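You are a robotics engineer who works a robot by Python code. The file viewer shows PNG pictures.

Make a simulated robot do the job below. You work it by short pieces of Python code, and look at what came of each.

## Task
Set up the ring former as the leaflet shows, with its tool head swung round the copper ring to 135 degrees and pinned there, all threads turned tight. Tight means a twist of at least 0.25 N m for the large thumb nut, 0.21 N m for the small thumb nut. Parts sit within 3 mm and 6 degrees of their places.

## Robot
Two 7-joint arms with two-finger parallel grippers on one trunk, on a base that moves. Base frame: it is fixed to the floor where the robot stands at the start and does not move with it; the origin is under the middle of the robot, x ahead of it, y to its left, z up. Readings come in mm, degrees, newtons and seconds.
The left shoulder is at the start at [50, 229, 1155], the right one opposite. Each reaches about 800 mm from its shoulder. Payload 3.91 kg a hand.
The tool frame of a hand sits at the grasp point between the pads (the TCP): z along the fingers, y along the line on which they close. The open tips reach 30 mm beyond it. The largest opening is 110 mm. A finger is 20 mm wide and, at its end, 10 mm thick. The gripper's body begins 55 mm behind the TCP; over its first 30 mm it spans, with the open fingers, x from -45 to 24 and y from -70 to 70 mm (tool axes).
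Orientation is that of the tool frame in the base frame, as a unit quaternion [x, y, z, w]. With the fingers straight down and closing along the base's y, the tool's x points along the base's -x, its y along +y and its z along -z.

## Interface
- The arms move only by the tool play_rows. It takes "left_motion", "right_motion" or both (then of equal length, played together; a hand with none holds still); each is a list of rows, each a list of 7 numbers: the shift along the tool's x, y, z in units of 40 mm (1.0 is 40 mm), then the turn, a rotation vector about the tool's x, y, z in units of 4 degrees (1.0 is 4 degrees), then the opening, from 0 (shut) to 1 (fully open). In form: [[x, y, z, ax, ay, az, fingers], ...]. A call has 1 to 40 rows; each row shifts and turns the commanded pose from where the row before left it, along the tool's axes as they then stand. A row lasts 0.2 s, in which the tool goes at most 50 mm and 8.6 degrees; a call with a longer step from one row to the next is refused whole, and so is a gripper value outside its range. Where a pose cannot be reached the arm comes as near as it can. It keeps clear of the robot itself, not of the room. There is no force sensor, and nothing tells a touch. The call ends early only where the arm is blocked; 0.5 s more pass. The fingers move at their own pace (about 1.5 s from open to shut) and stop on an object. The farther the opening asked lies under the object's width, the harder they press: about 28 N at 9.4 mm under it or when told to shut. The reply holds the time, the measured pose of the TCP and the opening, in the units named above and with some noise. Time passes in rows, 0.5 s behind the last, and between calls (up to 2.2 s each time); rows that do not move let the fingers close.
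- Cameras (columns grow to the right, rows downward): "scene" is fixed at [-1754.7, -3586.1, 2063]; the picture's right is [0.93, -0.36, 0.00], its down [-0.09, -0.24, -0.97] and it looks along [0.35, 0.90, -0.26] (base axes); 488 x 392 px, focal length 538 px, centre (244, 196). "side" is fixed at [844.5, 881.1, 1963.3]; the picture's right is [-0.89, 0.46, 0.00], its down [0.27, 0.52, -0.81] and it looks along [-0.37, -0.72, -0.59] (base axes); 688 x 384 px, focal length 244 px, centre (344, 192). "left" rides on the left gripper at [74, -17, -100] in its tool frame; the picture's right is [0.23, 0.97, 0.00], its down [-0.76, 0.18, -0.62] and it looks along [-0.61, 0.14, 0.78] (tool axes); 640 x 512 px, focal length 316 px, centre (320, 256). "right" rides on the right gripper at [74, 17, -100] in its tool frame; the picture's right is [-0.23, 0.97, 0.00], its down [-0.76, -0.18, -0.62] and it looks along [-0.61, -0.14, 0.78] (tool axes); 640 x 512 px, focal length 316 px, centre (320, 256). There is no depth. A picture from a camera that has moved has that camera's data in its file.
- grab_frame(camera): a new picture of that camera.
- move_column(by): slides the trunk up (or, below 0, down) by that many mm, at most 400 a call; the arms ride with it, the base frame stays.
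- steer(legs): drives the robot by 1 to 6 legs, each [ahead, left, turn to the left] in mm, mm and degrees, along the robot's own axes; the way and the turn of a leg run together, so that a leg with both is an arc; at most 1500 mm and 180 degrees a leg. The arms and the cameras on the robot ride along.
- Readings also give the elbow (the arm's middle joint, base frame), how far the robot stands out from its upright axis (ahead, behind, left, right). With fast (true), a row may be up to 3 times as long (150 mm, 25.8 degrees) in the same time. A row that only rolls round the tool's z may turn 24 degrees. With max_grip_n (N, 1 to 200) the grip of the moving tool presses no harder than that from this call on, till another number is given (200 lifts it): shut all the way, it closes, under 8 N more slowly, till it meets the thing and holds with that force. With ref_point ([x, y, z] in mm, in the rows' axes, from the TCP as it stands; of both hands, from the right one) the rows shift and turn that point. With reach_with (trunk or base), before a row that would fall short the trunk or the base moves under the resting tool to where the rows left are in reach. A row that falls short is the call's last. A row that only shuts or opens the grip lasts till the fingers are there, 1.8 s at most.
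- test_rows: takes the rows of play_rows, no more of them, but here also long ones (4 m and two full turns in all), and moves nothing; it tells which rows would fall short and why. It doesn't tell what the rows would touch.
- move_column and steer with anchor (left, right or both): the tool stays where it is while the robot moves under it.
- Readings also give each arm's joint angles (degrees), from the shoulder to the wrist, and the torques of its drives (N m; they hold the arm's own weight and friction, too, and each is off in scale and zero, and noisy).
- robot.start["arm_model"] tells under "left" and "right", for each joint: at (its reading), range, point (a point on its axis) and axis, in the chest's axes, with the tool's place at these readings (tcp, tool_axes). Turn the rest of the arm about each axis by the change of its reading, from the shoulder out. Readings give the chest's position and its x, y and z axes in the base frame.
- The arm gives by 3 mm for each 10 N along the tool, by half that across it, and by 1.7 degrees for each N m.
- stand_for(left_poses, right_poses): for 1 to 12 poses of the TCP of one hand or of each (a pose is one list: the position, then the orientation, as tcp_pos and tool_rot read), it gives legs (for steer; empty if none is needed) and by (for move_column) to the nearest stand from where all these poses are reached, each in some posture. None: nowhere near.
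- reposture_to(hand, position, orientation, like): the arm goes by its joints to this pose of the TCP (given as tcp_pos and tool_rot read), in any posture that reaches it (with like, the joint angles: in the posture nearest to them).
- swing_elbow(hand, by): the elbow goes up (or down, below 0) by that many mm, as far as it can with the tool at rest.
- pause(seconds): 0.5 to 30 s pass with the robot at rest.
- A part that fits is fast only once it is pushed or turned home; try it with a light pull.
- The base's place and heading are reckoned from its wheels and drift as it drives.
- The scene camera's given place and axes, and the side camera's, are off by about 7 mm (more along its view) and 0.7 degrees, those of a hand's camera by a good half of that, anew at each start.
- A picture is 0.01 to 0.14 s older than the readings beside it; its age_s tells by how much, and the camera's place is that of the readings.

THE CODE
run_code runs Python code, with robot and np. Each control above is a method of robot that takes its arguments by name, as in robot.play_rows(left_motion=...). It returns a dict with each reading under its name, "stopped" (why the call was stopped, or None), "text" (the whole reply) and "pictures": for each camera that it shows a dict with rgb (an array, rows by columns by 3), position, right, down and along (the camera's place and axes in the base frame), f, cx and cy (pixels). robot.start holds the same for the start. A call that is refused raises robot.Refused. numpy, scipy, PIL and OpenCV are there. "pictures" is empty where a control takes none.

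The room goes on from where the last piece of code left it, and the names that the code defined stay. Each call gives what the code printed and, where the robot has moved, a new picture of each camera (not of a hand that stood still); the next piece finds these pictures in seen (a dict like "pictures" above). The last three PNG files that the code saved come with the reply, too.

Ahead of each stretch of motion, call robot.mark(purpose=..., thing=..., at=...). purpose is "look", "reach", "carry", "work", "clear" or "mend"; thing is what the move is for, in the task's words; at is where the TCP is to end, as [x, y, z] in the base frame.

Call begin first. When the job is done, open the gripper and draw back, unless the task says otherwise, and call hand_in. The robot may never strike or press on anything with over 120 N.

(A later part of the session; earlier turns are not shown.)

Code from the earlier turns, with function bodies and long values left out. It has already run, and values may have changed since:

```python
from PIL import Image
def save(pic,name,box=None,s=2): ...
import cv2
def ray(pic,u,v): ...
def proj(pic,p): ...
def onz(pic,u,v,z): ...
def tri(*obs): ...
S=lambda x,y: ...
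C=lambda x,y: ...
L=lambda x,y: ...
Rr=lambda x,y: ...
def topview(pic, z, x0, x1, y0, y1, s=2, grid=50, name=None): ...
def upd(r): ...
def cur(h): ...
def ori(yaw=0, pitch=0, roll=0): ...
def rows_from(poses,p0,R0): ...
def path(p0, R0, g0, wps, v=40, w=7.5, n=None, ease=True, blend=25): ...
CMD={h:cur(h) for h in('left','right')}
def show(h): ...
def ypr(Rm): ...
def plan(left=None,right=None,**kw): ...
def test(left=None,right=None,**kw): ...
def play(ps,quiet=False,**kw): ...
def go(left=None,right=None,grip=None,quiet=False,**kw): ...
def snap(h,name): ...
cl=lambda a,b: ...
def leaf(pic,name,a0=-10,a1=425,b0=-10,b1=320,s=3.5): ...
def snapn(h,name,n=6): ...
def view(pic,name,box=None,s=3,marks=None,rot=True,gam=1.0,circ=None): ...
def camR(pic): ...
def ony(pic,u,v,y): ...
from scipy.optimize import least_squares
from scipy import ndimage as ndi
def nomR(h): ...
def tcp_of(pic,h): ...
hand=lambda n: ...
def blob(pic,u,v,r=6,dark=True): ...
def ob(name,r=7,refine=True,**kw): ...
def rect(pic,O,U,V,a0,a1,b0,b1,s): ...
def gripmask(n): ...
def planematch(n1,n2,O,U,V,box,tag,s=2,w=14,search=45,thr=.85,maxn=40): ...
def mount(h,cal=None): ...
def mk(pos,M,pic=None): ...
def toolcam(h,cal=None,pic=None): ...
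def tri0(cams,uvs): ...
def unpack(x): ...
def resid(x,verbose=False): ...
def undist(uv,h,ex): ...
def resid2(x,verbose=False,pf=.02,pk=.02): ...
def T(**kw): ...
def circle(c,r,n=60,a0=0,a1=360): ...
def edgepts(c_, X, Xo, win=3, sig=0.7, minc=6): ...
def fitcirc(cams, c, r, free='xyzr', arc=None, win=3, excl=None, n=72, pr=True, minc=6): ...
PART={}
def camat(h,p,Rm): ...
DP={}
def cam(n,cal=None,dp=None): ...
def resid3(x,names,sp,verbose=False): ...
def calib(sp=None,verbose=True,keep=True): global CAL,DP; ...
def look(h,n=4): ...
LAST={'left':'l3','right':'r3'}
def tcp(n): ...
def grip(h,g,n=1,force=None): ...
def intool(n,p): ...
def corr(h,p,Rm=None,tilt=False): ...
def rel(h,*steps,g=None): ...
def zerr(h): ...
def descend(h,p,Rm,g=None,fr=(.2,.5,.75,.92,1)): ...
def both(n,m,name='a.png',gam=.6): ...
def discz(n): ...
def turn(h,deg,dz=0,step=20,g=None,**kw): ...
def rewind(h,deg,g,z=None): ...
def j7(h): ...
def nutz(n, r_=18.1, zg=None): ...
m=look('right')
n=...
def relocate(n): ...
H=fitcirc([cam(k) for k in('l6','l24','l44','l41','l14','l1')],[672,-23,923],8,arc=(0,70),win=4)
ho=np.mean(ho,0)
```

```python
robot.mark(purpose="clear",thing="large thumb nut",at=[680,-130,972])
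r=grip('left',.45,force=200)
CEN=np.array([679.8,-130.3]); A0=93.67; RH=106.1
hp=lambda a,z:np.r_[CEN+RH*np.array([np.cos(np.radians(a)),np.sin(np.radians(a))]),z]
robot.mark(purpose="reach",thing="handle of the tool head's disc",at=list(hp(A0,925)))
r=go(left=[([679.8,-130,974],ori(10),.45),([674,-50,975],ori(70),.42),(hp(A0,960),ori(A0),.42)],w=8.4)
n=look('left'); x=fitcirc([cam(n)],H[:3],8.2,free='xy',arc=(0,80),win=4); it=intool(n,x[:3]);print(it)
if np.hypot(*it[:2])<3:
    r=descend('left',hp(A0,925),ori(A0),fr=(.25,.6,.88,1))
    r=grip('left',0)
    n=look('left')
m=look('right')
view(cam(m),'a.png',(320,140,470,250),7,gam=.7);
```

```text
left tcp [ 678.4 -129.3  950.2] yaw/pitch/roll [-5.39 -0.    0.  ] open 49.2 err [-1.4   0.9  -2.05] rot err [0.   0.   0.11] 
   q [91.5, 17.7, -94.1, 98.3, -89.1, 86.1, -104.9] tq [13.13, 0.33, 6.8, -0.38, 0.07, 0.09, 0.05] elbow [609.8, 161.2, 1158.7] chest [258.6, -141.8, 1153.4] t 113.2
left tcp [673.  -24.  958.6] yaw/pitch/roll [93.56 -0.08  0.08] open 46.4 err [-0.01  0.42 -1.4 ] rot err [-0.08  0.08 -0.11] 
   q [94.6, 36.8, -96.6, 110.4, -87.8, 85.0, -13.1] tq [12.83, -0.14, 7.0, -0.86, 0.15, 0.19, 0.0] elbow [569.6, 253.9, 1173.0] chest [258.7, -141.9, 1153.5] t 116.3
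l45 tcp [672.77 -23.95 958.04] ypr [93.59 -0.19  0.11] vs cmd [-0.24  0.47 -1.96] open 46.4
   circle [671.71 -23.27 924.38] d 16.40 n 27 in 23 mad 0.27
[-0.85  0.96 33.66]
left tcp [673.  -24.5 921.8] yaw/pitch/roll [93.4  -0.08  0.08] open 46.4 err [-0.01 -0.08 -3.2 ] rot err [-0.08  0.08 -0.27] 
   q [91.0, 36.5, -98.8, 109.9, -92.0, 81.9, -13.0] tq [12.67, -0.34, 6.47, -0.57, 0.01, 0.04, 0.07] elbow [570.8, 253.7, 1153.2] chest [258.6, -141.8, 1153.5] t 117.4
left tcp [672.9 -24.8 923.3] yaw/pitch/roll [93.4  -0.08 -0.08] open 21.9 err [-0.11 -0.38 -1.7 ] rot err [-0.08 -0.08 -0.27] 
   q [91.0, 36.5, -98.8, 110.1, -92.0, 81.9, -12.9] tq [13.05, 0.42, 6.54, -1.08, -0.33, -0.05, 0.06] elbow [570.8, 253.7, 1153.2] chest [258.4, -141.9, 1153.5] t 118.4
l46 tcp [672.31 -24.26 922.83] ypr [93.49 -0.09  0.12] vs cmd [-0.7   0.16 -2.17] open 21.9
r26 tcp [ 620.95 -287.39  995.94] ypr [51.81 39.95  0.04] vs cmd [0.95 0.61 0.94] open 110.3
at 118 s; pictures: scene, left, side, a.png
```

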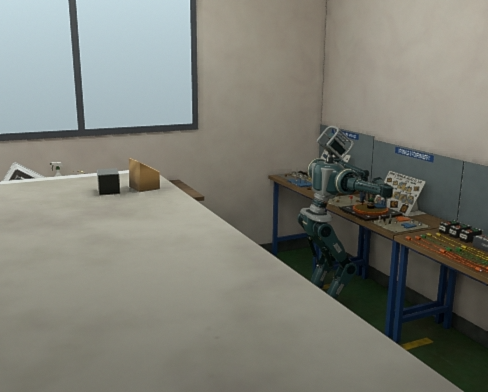

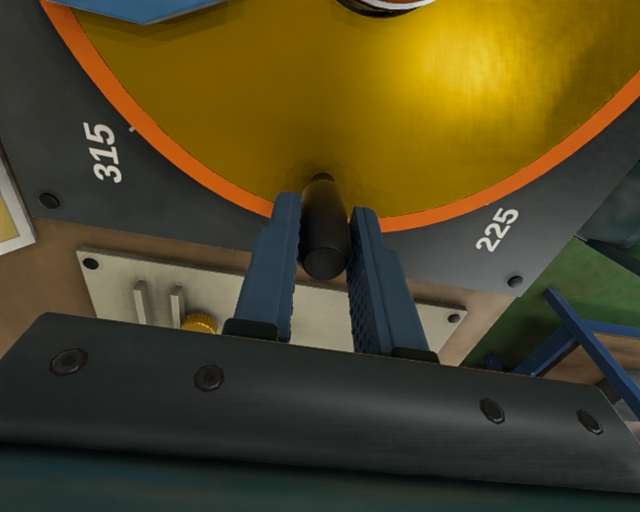

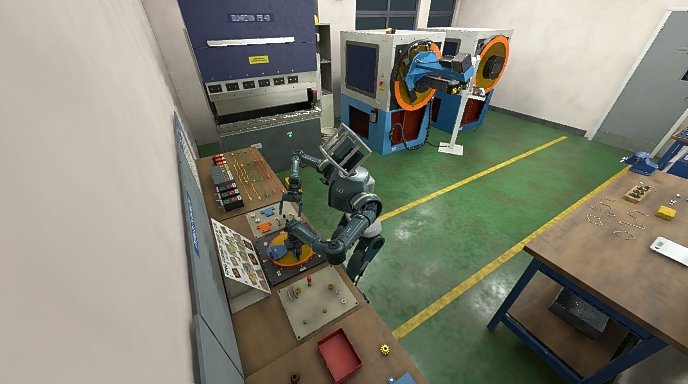

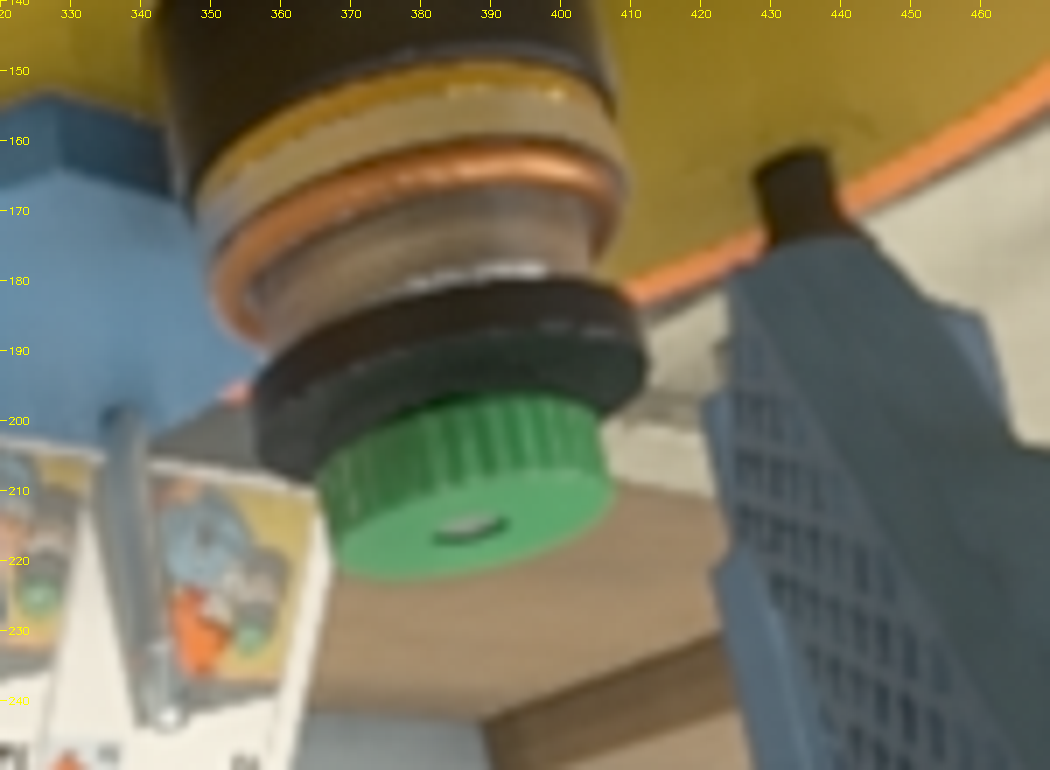

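```python
def rebase(h,d):
    CMD[h]=(CMD[h][0]+np.array(d,float),CMD[h][1])
rebase('left',[0,0,-2])
robot.mark(purpose="work",thing="tool head",at=list(hp(A0-135,923)))
w=np.r_[.2,.5,.8,np.ones(18),.8,.55,.35,.15]; ang=A0-135*np.cumsum(w)/w.sum()
ps=[(hp(a,923),ori(a),0) for a in ang]
t=robot.test_rows(left_motion=rows_from(ps,*CMD['left']));print(t['text'])
if 'every' in t['text']:
    r=play({'left':ps})
    n=look('left');m=look('right')
```

```text
every row is in reach
left tcp [ 761.8 -198.1  921.2] yaw/pitch/roll [-41.11  -0.25   0.03] open 21.9 err [ 2.33  2.27 -1.8 ] rot err [0.19 0.17 0.22] 
   q [88.1, -0.6, -95.2, 64.4, -89.4, 84.7, -156.1] tq [15.04, -3.04, 7.11, 0.97, 0.66, -0.58, 0.0] elbow [616.6, 64.1, 1138.5] chest [259.2, -142.1, 1153.9] t 123.7
l47 tcp [ 762.65 -197.95  921.74] ypr [-41.23  -0.19  -0.01] vs cmd [ 3.18  2.42 -1.26] open 21.9
r27 tcp [ 621.25 -286.85  995.91] ypr [51.83 39.91  0.03] vs cmd [1.25 1.15 0.91] open 110.3
at 124 s; pictures: scene, left, side
```

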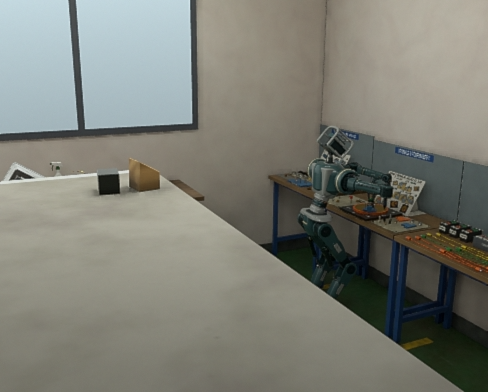

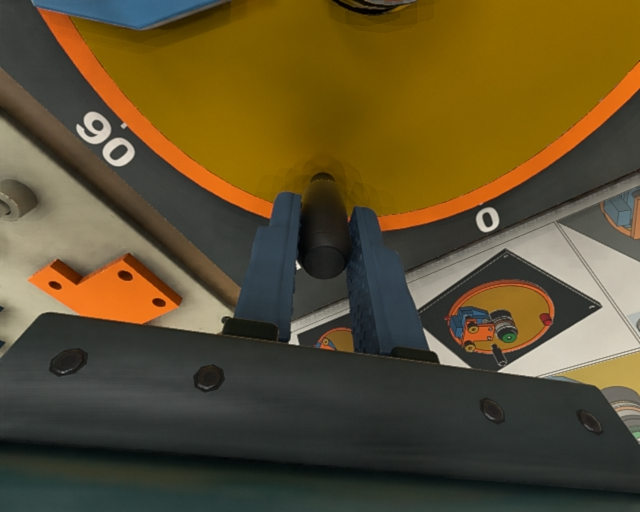

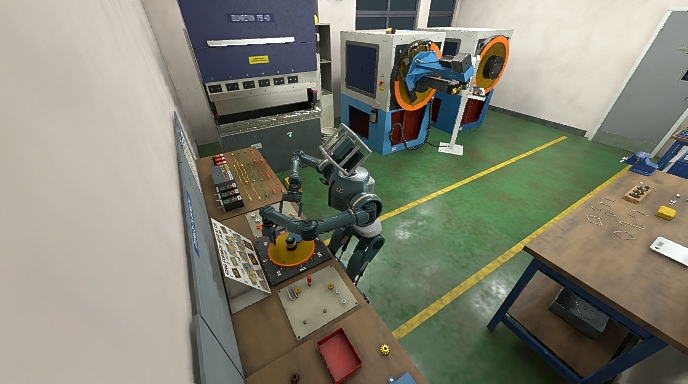

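```python
for k in['r3','r4','r26','r27','l31','l32','l34','l37']: print(k,relocate(k),end='; ')
view(cam('r27'),'a.png',(330,0,620,240),5,gam=.8)
view(cam('r3'),'b.png',(260,140,380,260),9,gam=.7)
view(cam('l35'),'c.png',(370,140,560,340),6,gam=.7);
```

```text
r3 [0.01 0.01 0.29]; r4 [-0.03 -0.05  0.29]; r26 [-0.45  0.13  0.18]; r27 [-0.54 -0.08  0.43]; l31 [ 0.12 -0.01 -0.1 ]; l32 [ 0.51 -0.6   0.12]; l34 [0.22 0.12 0.05]; l37 [ 0.95 -0.46  0.1 ];
at 124 s; pictures: a.png, b.png, c.png
```

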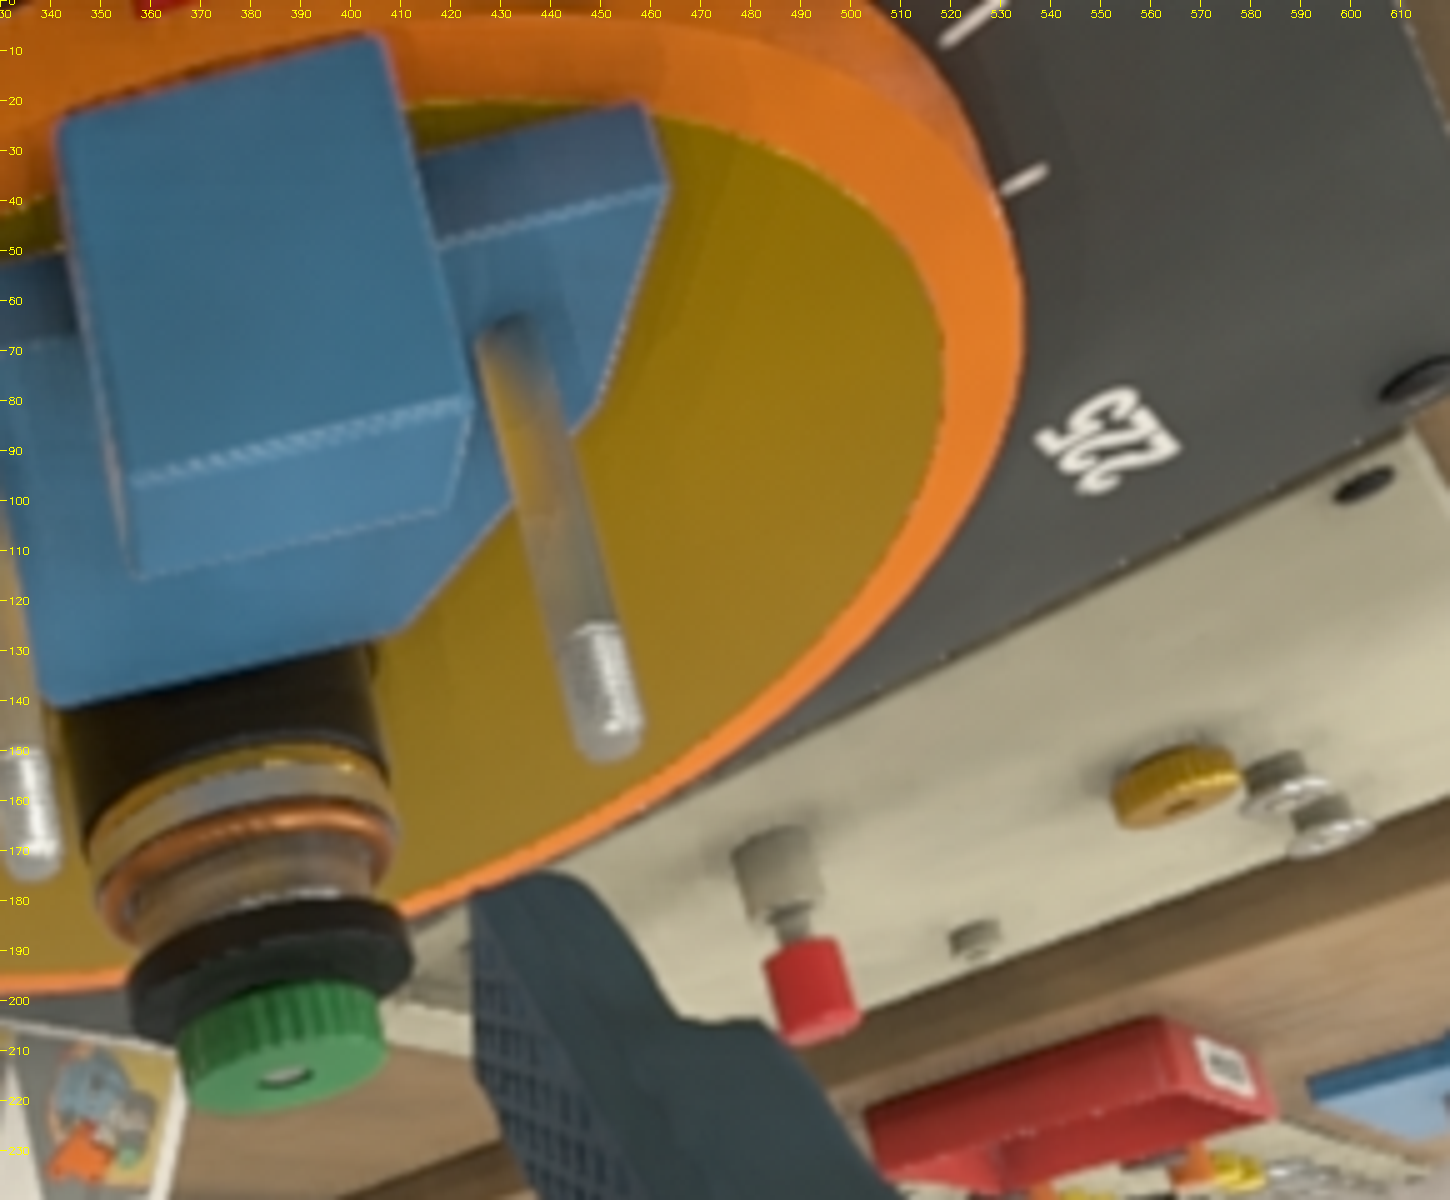

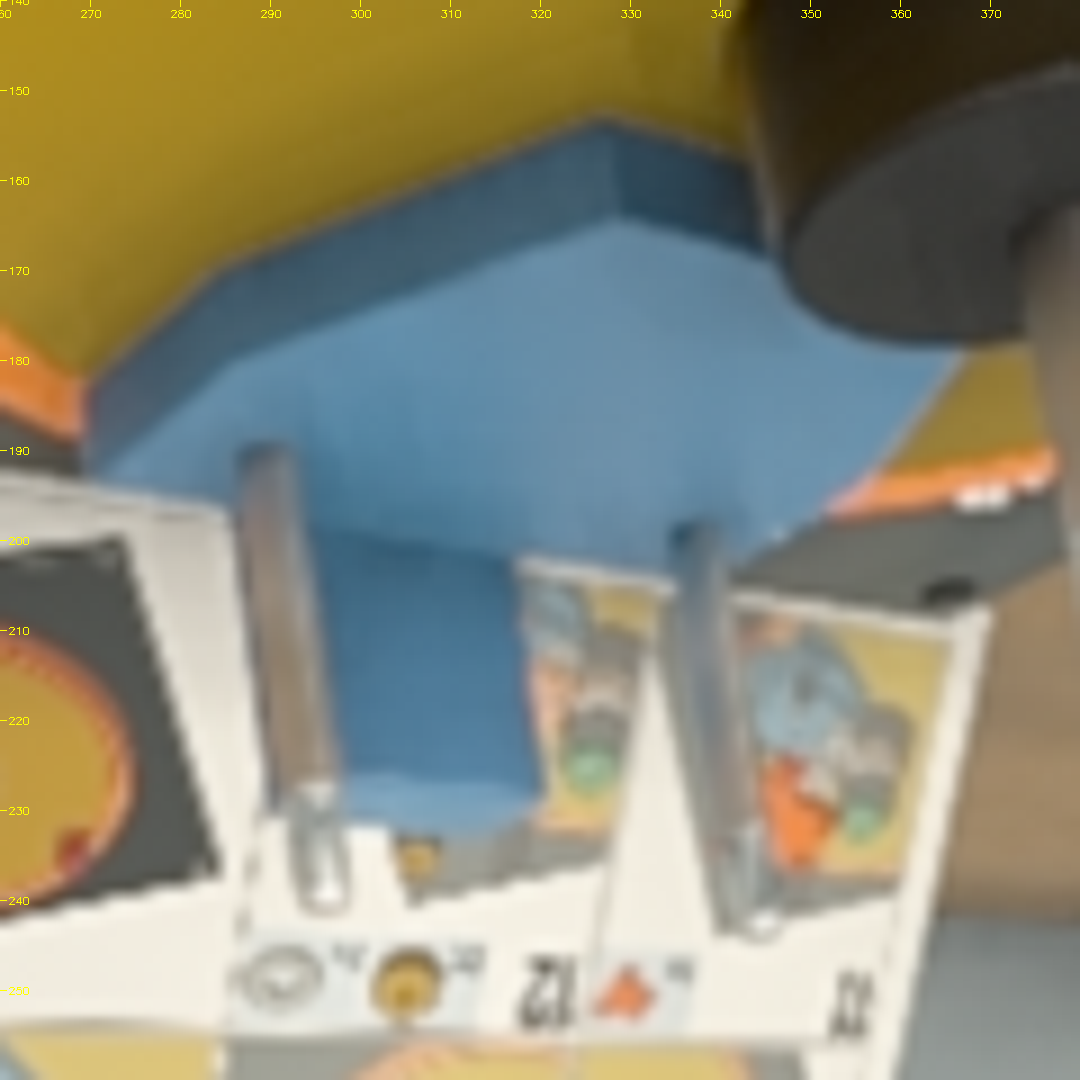

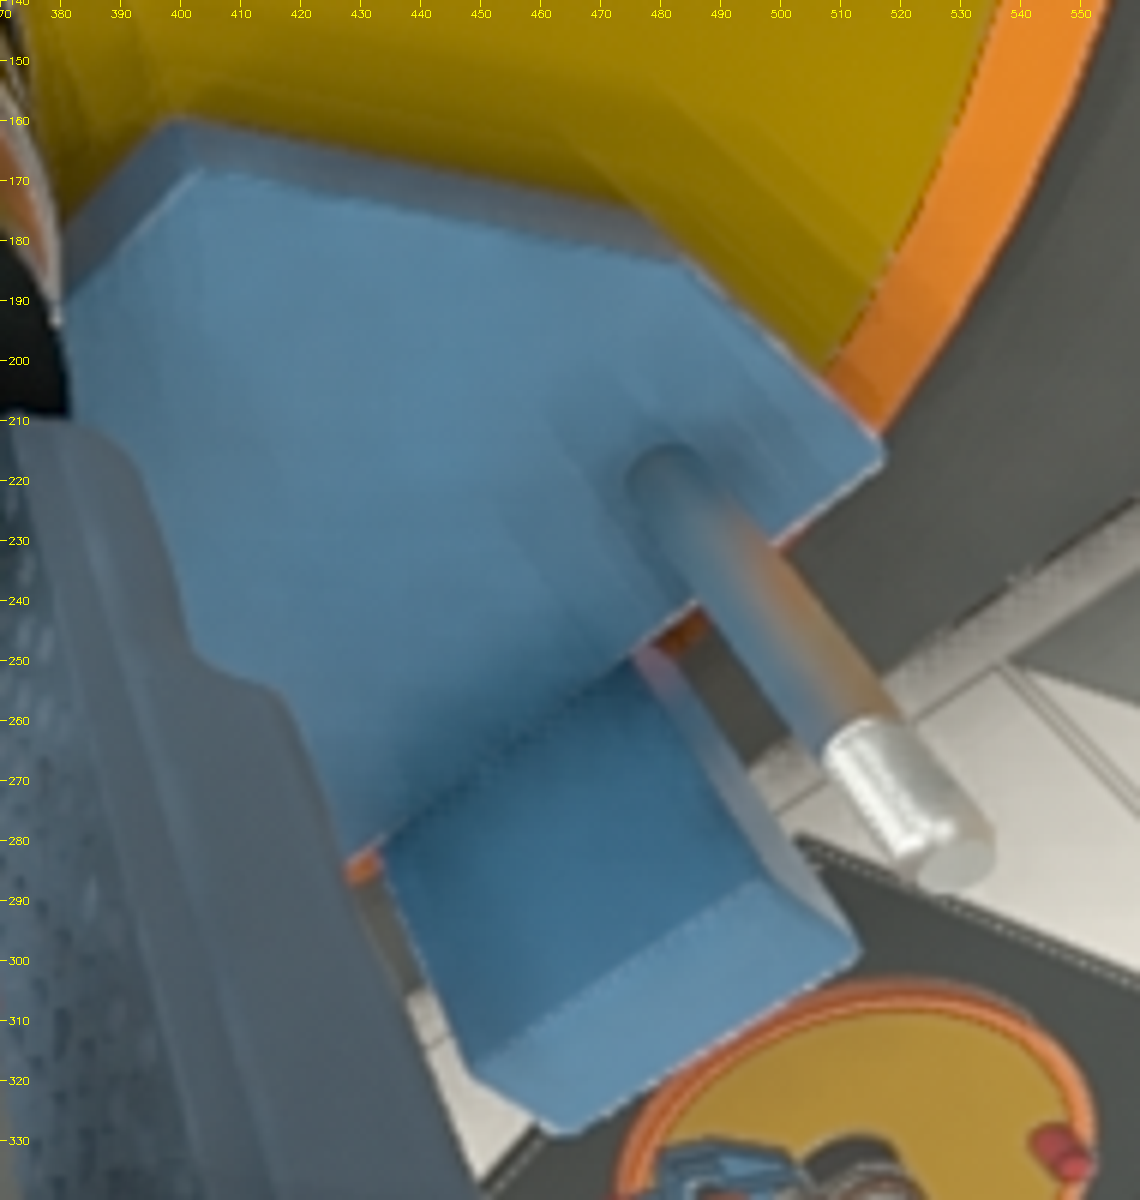

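```python
def hd(rho,tau,z,a): 
    a=np.radians(a); return np.array([CEN[0]+rho*np.cos(a)-tau*np.sin(a),CEN[1]+rho*np.sin(a)+tau*np.cos(a),z])
relocate('l1');relocate('r1')
so=[(1,'l30',(582,142.3)),(1,'l35',(529,284.3)),(1,'l1',(204.5,196.3)),(1,'r3',(344.3,242.5)),(-1,'l30',(508.5,280.7)),(-1,'l1',(143,187.7)),(-1,'r1',(432.2,240.6)),(-1,'r3',(295.8,239.5))]
sn=[(1,'r27',(336.7,173.3)),(-1,'r27',(451.8,148.8))]
f=lambda x:np.concatenate([proj(cam(k),hd(x[0],s*x[1],x[2],x[3]))-uv for s,k,uv in so]+[proj(cam(k),hd(x[0],s*x[1],x[2],x[4]))-uv for s,k,uv in sn])
s=least_squares(f,[97,36,930,3.7,-129]);print(s.x,s.fun.reshape(-1,2).round(1).tolist(),'swung',s.x[3]-s.x[4]);STUD=s.x[:3]
print('nut in r27',proj(cam('r27'),[*CEN,934.8]),proj(cam('r27'),[*CEN,933]))
a=view(cam('l46'),None,(90,0,190,150),6,gam=.7);b=view(cam('l47'),None,(90,0,190,150),6,gam=.7);Image.fromarray(np.hstack([a,b])).save('a.png')
a=view(cam('l46'),None,(280,150,520,260),5,gam=.6);b=view(cam('l47'),None,(280,150,520,260),5,gam=.6);Image.fromarray(np.vstack([a,b])).save('b.png')
```

```text
[  97.85   36.    931.5     3.6  -128.87] [[-0.8, -0.7], [-0.3, 0.1], [-0.8, 0.9], [-0.2, 1.0], [0.1, -0.3], [-1.3, 0.9], [0.2, 0.6], [0.0, 0.9], [-0.2, -0.4], [0.0, 0.0]] swung 132.47108622677518
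nut in r27 [386.85 215.02] [386.48 213.2 ]
at 124 s; pictures: a.png, b.png
```

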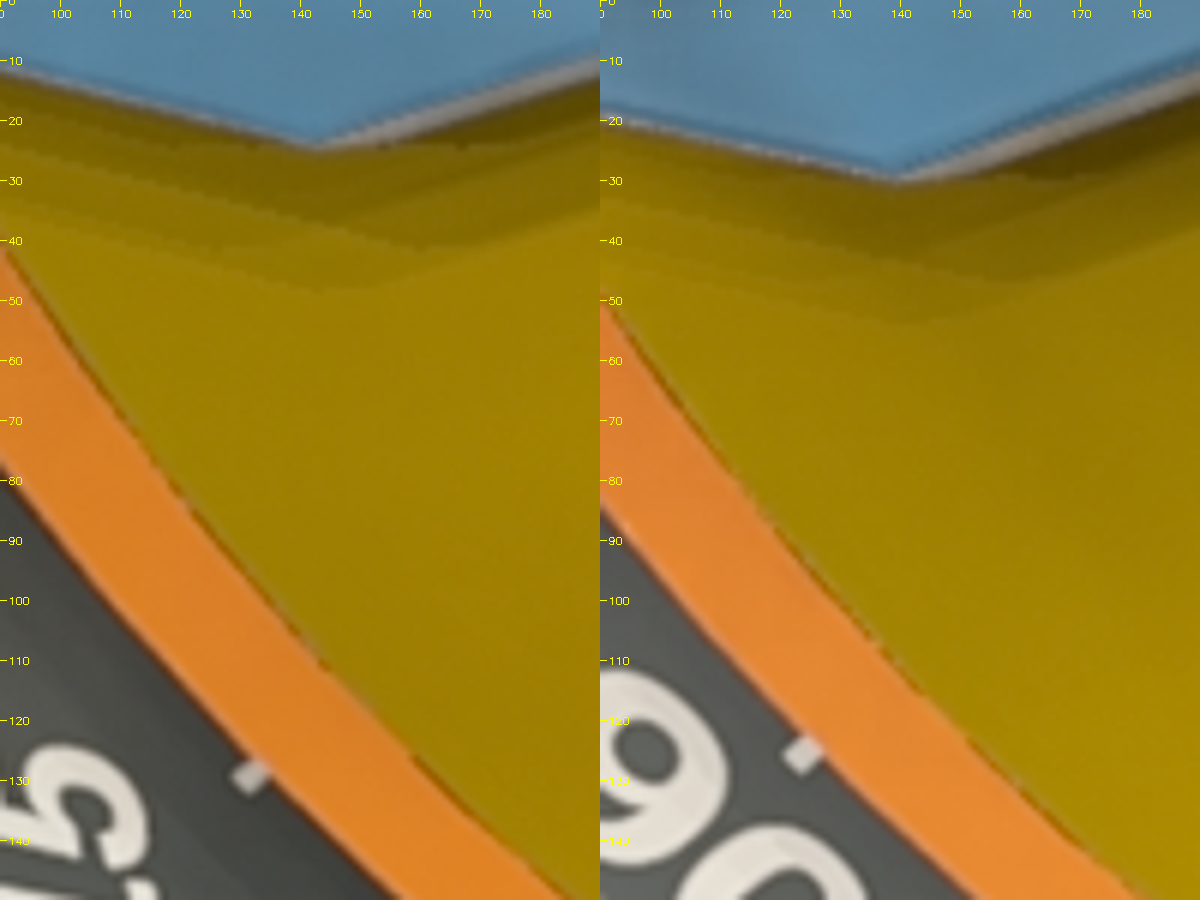

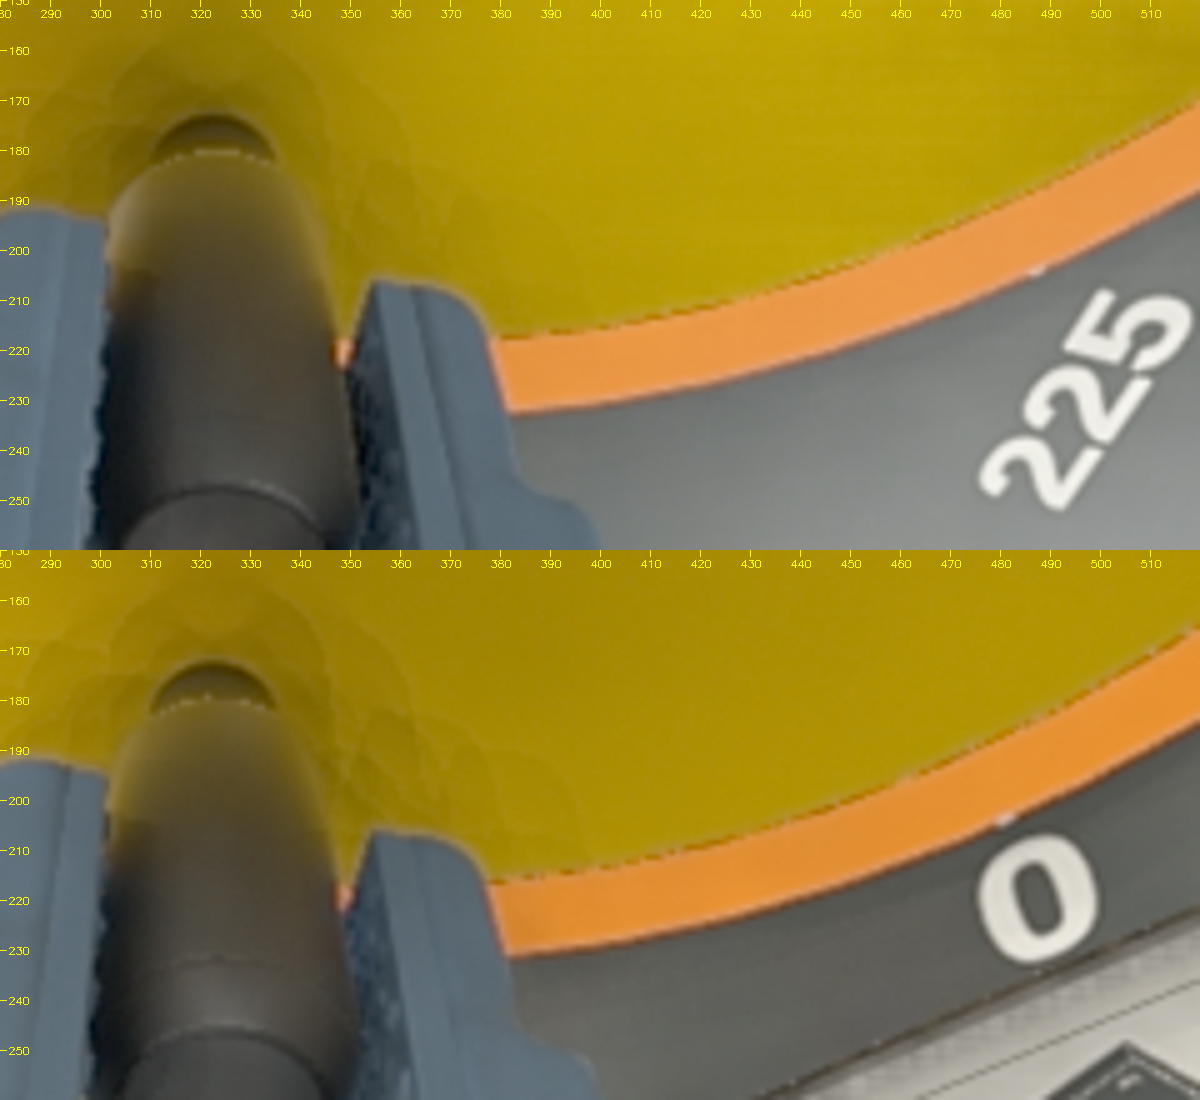

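```python
def tick(c_,uv,r=5):
    im=np.asarray(c_['rgb'],float)[...,2]; x0,y0=int(uv[0]-r),int(uv[1]-r); w=im[y0:y0+2*r+1,x0:x0+2*r+1]
    m=np.clip(w-(np.percentile(w,70)+w.max())/2,0,None); cy,cx=ndi.center_of_mass(m); return x0+cx+.5,y0+cy+.5
def handle_scale(n,ticks):
    c_=cam(n); d=fitcirc([c_],[*CEN,858.2],124.8,free='xy',n=200,pr=False)
    pt=tcp(n)[0]; f=fitcirc([c_],[pt[0],pt[1],858.2],6.2,free='xyr',arc=(180,70),win=3,pr=False)
    an=lambda p:np.degrees(np.arctan2(p[1]-d[1],p[0]-d[0]))
    out=[]
    for sc,g in ticks:
        uv=tick(c_,g); p=onz(c_,*uv,838.3); out.append(sc+((an(p)-an(f)+180)%360-180))
    print(n,'disc',d[:2],'foot',f,'r %.1f'%np.hypot(*(f[:2]-d[:2])),'handle at scale',np.round(out,2),'mean %.2f'%np.mean(out),'world angle %.2f'%an(f)); return np.mean(out)
s0=handle_scale('l46',[(315,(131.8,129)),(225,(487.3,204.3))])
s1=handle_scale('l47',[(90,(123.8,125.5)),(0,(480.8,204))])
```

```text
l46 disc [ 678.97 -129.74] foot [672.1  -24.04 858.2    7.04] r 105.9 handle at scale [269.87 270.3 ] mean 270.09 world angle 93.72
l47 disc [ 679.71 -130.37] foot [ 762.07 -197.57  858.2     6.94] r 106.3 handle at scale [42.99 43.16] mean 43.07 world angle -39.21
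at 124 s; pictures: none, as the robot has not moved
```

```python
acmd=A0-135
def swing(d,nr=3):
    global acmd
    ps=[(hp(acmd-d*(i+1)/nr,923),ori(acmd-d*(i+1)/nr),0) for i in range(nr)]; acmd-=d
    return play({'left':ps})
def meas():
    n=look('left');m=look('right'); c_=cam(n)
    g=[tuple(proj(c_,hd(146.5,0,838.3,3.8-sc))) for sc in(90,0)]
    g=[tick(c_,x,7) for x in g]
    s=handle_scale(n,[(90,g[0]),(0,g[1])])
    view(c_,'a.png',(90,90,540,260),3,marks=g); view(cam(m),'b.png',(320,110,470,230),8,gam=.8,marks=[hd(STUD[0],t*STUD[1],STUD[2],3.7-135) for t in(1,-1)]+[[*CEN,934.8]])
    return s
relocate(LAST['right'])
swing(1.9); s=meas()
```

```text
left tcp [ 759.7 -200.3  922.5] yaw/pitch/roll [-43.18  -0.11  -0.04] open 21.9 err [ 2.59  2.67 -0.5 ] rot err [0.04 0.11 0.05] 
   q [88.1, -0.9, -95.2, 64.6, -89.5, 84.7, -157.6] tq [15.14, -3.04, 7.13, 1.3, 0.74, -0.72, 0.26] elbow [618.9, 61.8, 1138.3] chest [259.2, -142.1, 1153.9] t 124.6
l48 tcp [ 759.93 -199.95  922.35] ypr [-43.19  -0.14   0.02] vs cmd [ 2.82  3.02 -0.65] open 21.9
r28 tcp [ 621.29 -286.85  995.91] ypr [51.82 39.91  0.03] vs cmd [1.29 1.15 0.91] open 110.3
l48 disc [ 679.89 -129.8 ] foot [ 759.65 -199.7   858.2     6.94] r 106.1 handle at scale [44.92 45.53] mean 45.22 world angle -41.24
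at 125 s; pictures: scene, side, a.png, b.png
```

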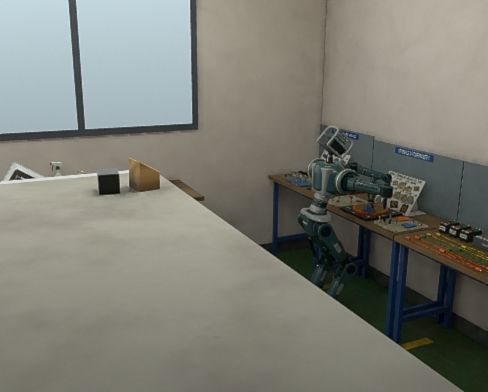

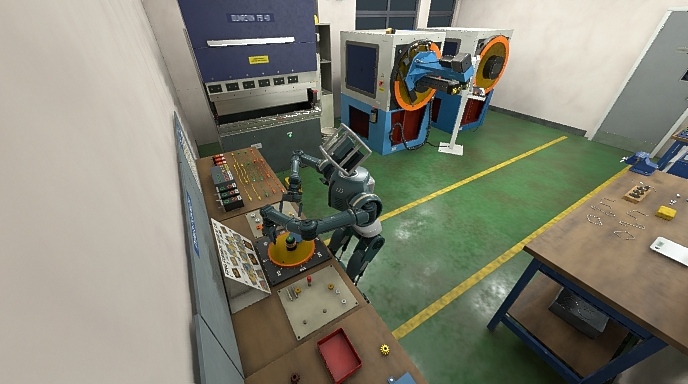

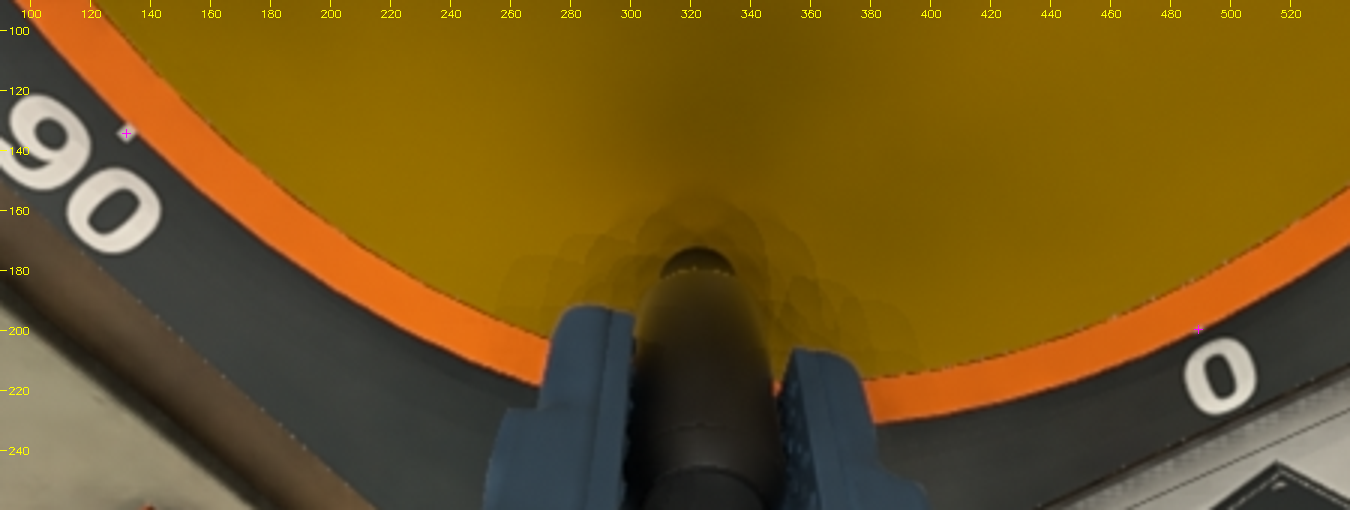

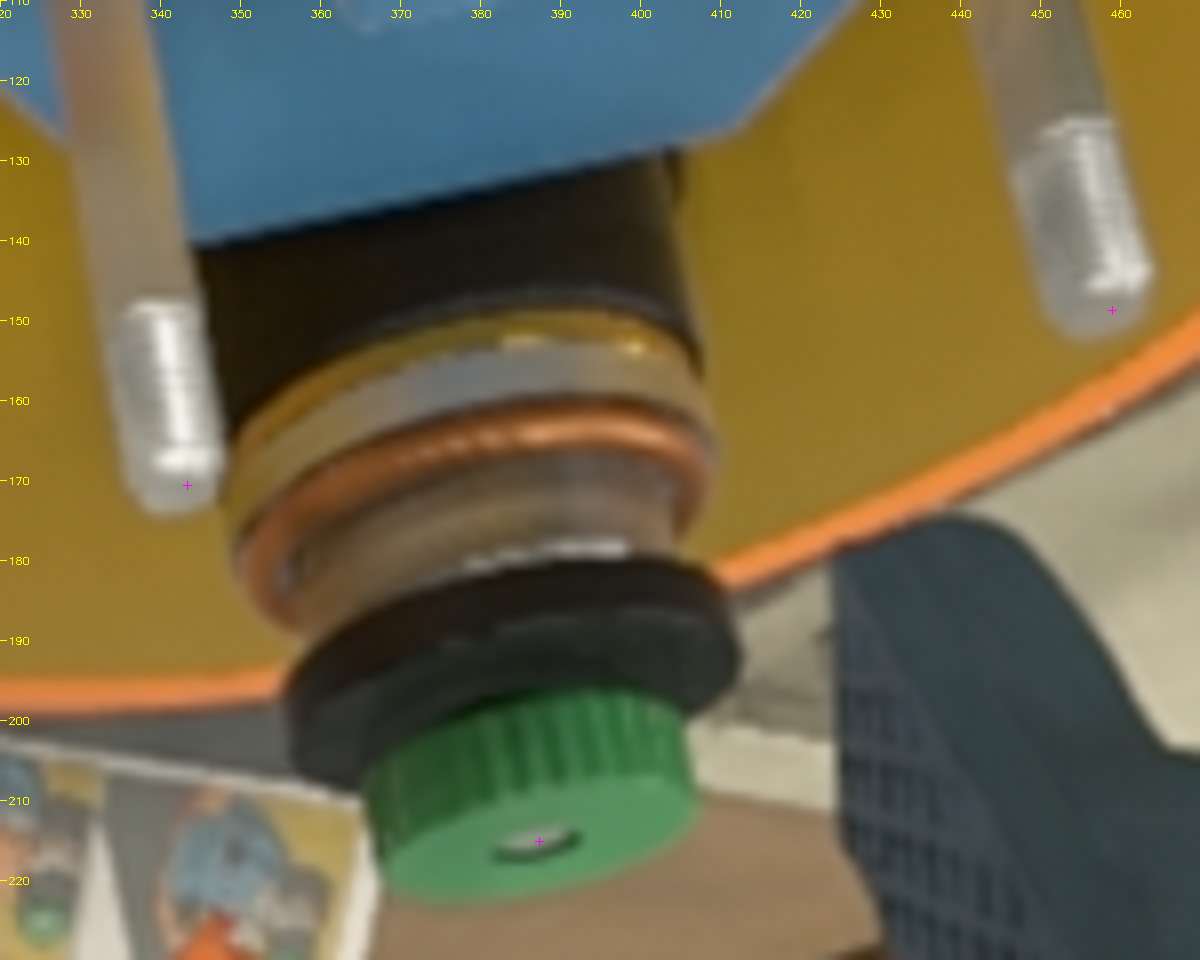

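```python
def tickangles(n,z=838.3,r0=138,r1=150,scales=range(0,360,15),pr=True):
    c_=cam(n); out={}
    for sc in scales:
        a=3.8-sc; rr=np.arange(r0,r1,.25); tt=np.arange(-4,4.01,.125)
        X=np.array([[hd(r_,t,z,a) for t in tt] for r_ in rr]); uv=proj(c_,X).astype(np.float32)
        if uv.min()<1 and (uv[...,1].max()<3 or uv[...,0].max()<3): continue
        if ((X.reshape(-1,3)-c_['position'])@c_['along']).min()<20: continue
        im=cv2.remap(np.asarray(c_['rgb'],np.float32),uv[...,0]-.5,uv[...,1]-.5,cv2.INTER_LINEAR,borderValue=0)
        b=im.min(2); ok=gripmask(n)[uv[...,1].clip(0,511).astype(int),uv[...,0].clip(0,639).astype(int)].all(1)
        bg=np.maximum(b[:,:8].mean(1),b[:,-8:].mean(1)); good=ok&(b.max(1)>bg+70)&(im[:,:8].mean(1).std(1)<10)&(im[:,-8:].mean(1).std(1)<10)&(bg>15)
        if good.sum()<6: continue
        w=np.clip(b[good]-bg[good,None]-20,0,None); t=(w*tt).sum(1)/w.sum(1); out[sc]=round(float(np.degrees(np.median(t/rr[good]))+3.8),2)
    if pr: print(n,out)
    return out
print(relocate('r28'))
for k in('r28','r3','r1','l1','l0','r0','l17','l18'): tickangles(k)
def studfit(n,a0,z0=885,z1=912):
    c_=cam(n); res=[]
    for t in(1,-1):
        p=hd(STUD[0],t*STUD[1],0,a0); d=p[:2]-c_['position'][:2]; d/=np.linalg.norm(d); s_=np.array([-d[1],d[0],0]); zz=np.linspace(z0,z1,25)
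        E=[]
        for sg in(1,-1):
            X=p+np.outer(zz,[0,0,1])+sg*4*s_; q,nr,ok=edgepts(c_,X,X+sg*s_,3,minc=3)
            px=np.sum((proj(c_,X+sg*s_)-proj(c_,X))*nr,1); E.append(sg*np.median((np.sum((q-proj(c_,X))*nr,1)/px)[ok]))
        tang=np.array([-np.sin(np.radians(a0+t*20.2)),np.cos(np.radians(a0+t*20.2)),0])
        res.append(a0+np.degrees(np.mean(E)/(tang@s_)/104.3)); print('stud',t,np.round(E,2),res[-1])
    return np.mean(res)
print(studfit('r28',-131,895,915),studfit('r27',-129,895,915))
```

```text
[-0.54 -0.08  0.4 ]
r28 {105: 4.5}
r3 {90: 4.69, 105: 4.4}
r1 {90: 4.21, 105: 4.19, 120: 4.13, 135: 4.02, 150: 3.96, 165: 3.83, 180: 3.75, 195: 3.58, 210: 3.46, 225: 3.49}
l1 {225: 3.96, 240: 3.92, 255: 3.78, 270: 3.72, 285: 3.56, 300: 3.45, 315: 3.5}
l0 {165: 4.37, 180: 4.29, 195: 4.08, 210: 3.88, 270: 3.4}
r0 {165: 4.0, 180: 3.91, 195: 3.77, 210: 3.5, 225: 3.5}
l17 {240: 3.94}
l18 {}
stud 1 [ 0.37 -0.05] -131.0940810777372
stud -1 [0.34 0.08] -131.1554270025115
stud 1 [ 0.25 -0.12] -129.03845668277498
stud -1 [0.38 0.02] -129.1436246089337
-131.12475404012434 -129.09104064585432
at 125 s; pictures: none, as the robot has not moved
```

```python
robot.mark(purpose="clear",thing="handle",at=list(hp(A0-135,970)))
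pn=hp(A0-135,923)
r=play({'left':[(pn,ori(A0-135),0),(pn,ori(A0-135),.42)]})
r=grip('left',.42)
robot.mark(purpose="reach",thing="red lock pin",at=[667,134.6,897])
r=go(left=[(pn+[0,0,50],ori(-41),.42),([745,-150,992],ori(-30),.42),([685,80,975],ori(10),.4),([667,134.6,932],ori(20),.4)])
n=look('left');m=look('right');relocate(m);print('head angle',studfit(m,-131.2,895,915))
x=fitcirc([cam(k) for k in(n,'l9','l10','l44','l41')],[667,134.6,888.3],10.6,arc=(0,80),win=3);x=fitcirc([cam(n)],x[:3],x[3],free='xy',arc=(0,90));PART['red']=x
view(cam(n),'a.png',(250,110,400,260),7,gam=.8,circ=[circle(x[:3],x[3])]);
view(cam(m),'b.png',(455,150,535,220),12,gam=.8,circ=[circle([x[0],x[1],z],r_,24) for z,r_ in((888,11),(864,11),(852,11),(827.4,11))]);
```

```text
left tcp [ 759.6 -200.8  922.6] yaw/pitch/roll [-41.58  -0.36  -0.01] open 45.7 err [ 0.13 -0.43 -0.4 ] rot err [ 0.23  0.28 -0.25] 
   q [88.1, -0.9, -95.3, 64.6, -89.4, 84.7, -156.0] tq [15.5, 0.15, 5.9, -0.45, 0.09, 0.13, 0.1] elbow [619.6, 63.6, 1143.6] chest [258.6, -141.2, 1153.0] t 125.5
left tcp [ 759.6 -200.5  922.6] yaw/pitch/roll [-41.58  -0.36  -0.01] open 45.7 err [ 0.13 -0.13 -0.4 ] rot err [ 0.23  0.28 -0.25] 
   q [88.1, -0.8, -95.3, 64.7, -89.4, 84.7, -155.9] tq [15.27, 0.17, 5.93, -0.56, 0.09, 0.12, 0.04] elbow [620.1, 60.4, 1142.5] chest [258.6, -141.2, 1153.0] t 125.8
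left tcp [666.3 133.5 932.2] yaw/pitch/roll [19.92 -0.04 -0.23] open 45.1 err [-0.7 -1.1  0.2] rot err [-0.23 -0.04 -0.08] 
   q [90.8, 63.5, -96.9, 114.9, -92.2, 84.2, -108.5] tq [9.7, 0.29, 6.53, -0.67, 0.2, 0.02, 0.02] elbow [462.6, 358.7, 1150.5] chest [258.7, -141.3, 1152.9] t 128.8
l49 tcp [666.32 134.28 931.85] ypr [20.13 -0.11 -0.12] vs cmd [-0.68 -0.32 -0.15] open 45.1
r29 tcp [ 621.26 -287.55  995.84] ypr [51.8  39.96  0.06] vs cmd [1.26 0.45 0.84] open 110.3
stud 1 [ 0.14 -0.21] -131.17871562162884
stud -1 [ 0.39 -0.02] -131.33871511422214
head angle -131.2587153679255
   circle [666.74 134.34 888.83] d 20.34 n 111 in 80 mad 0.22
   circle [666.55 134.58 888.83] d 20.34 n 35 in 27 mad 0.25
at 129 s; pictures: scene, left, side, a.png, b.png
```

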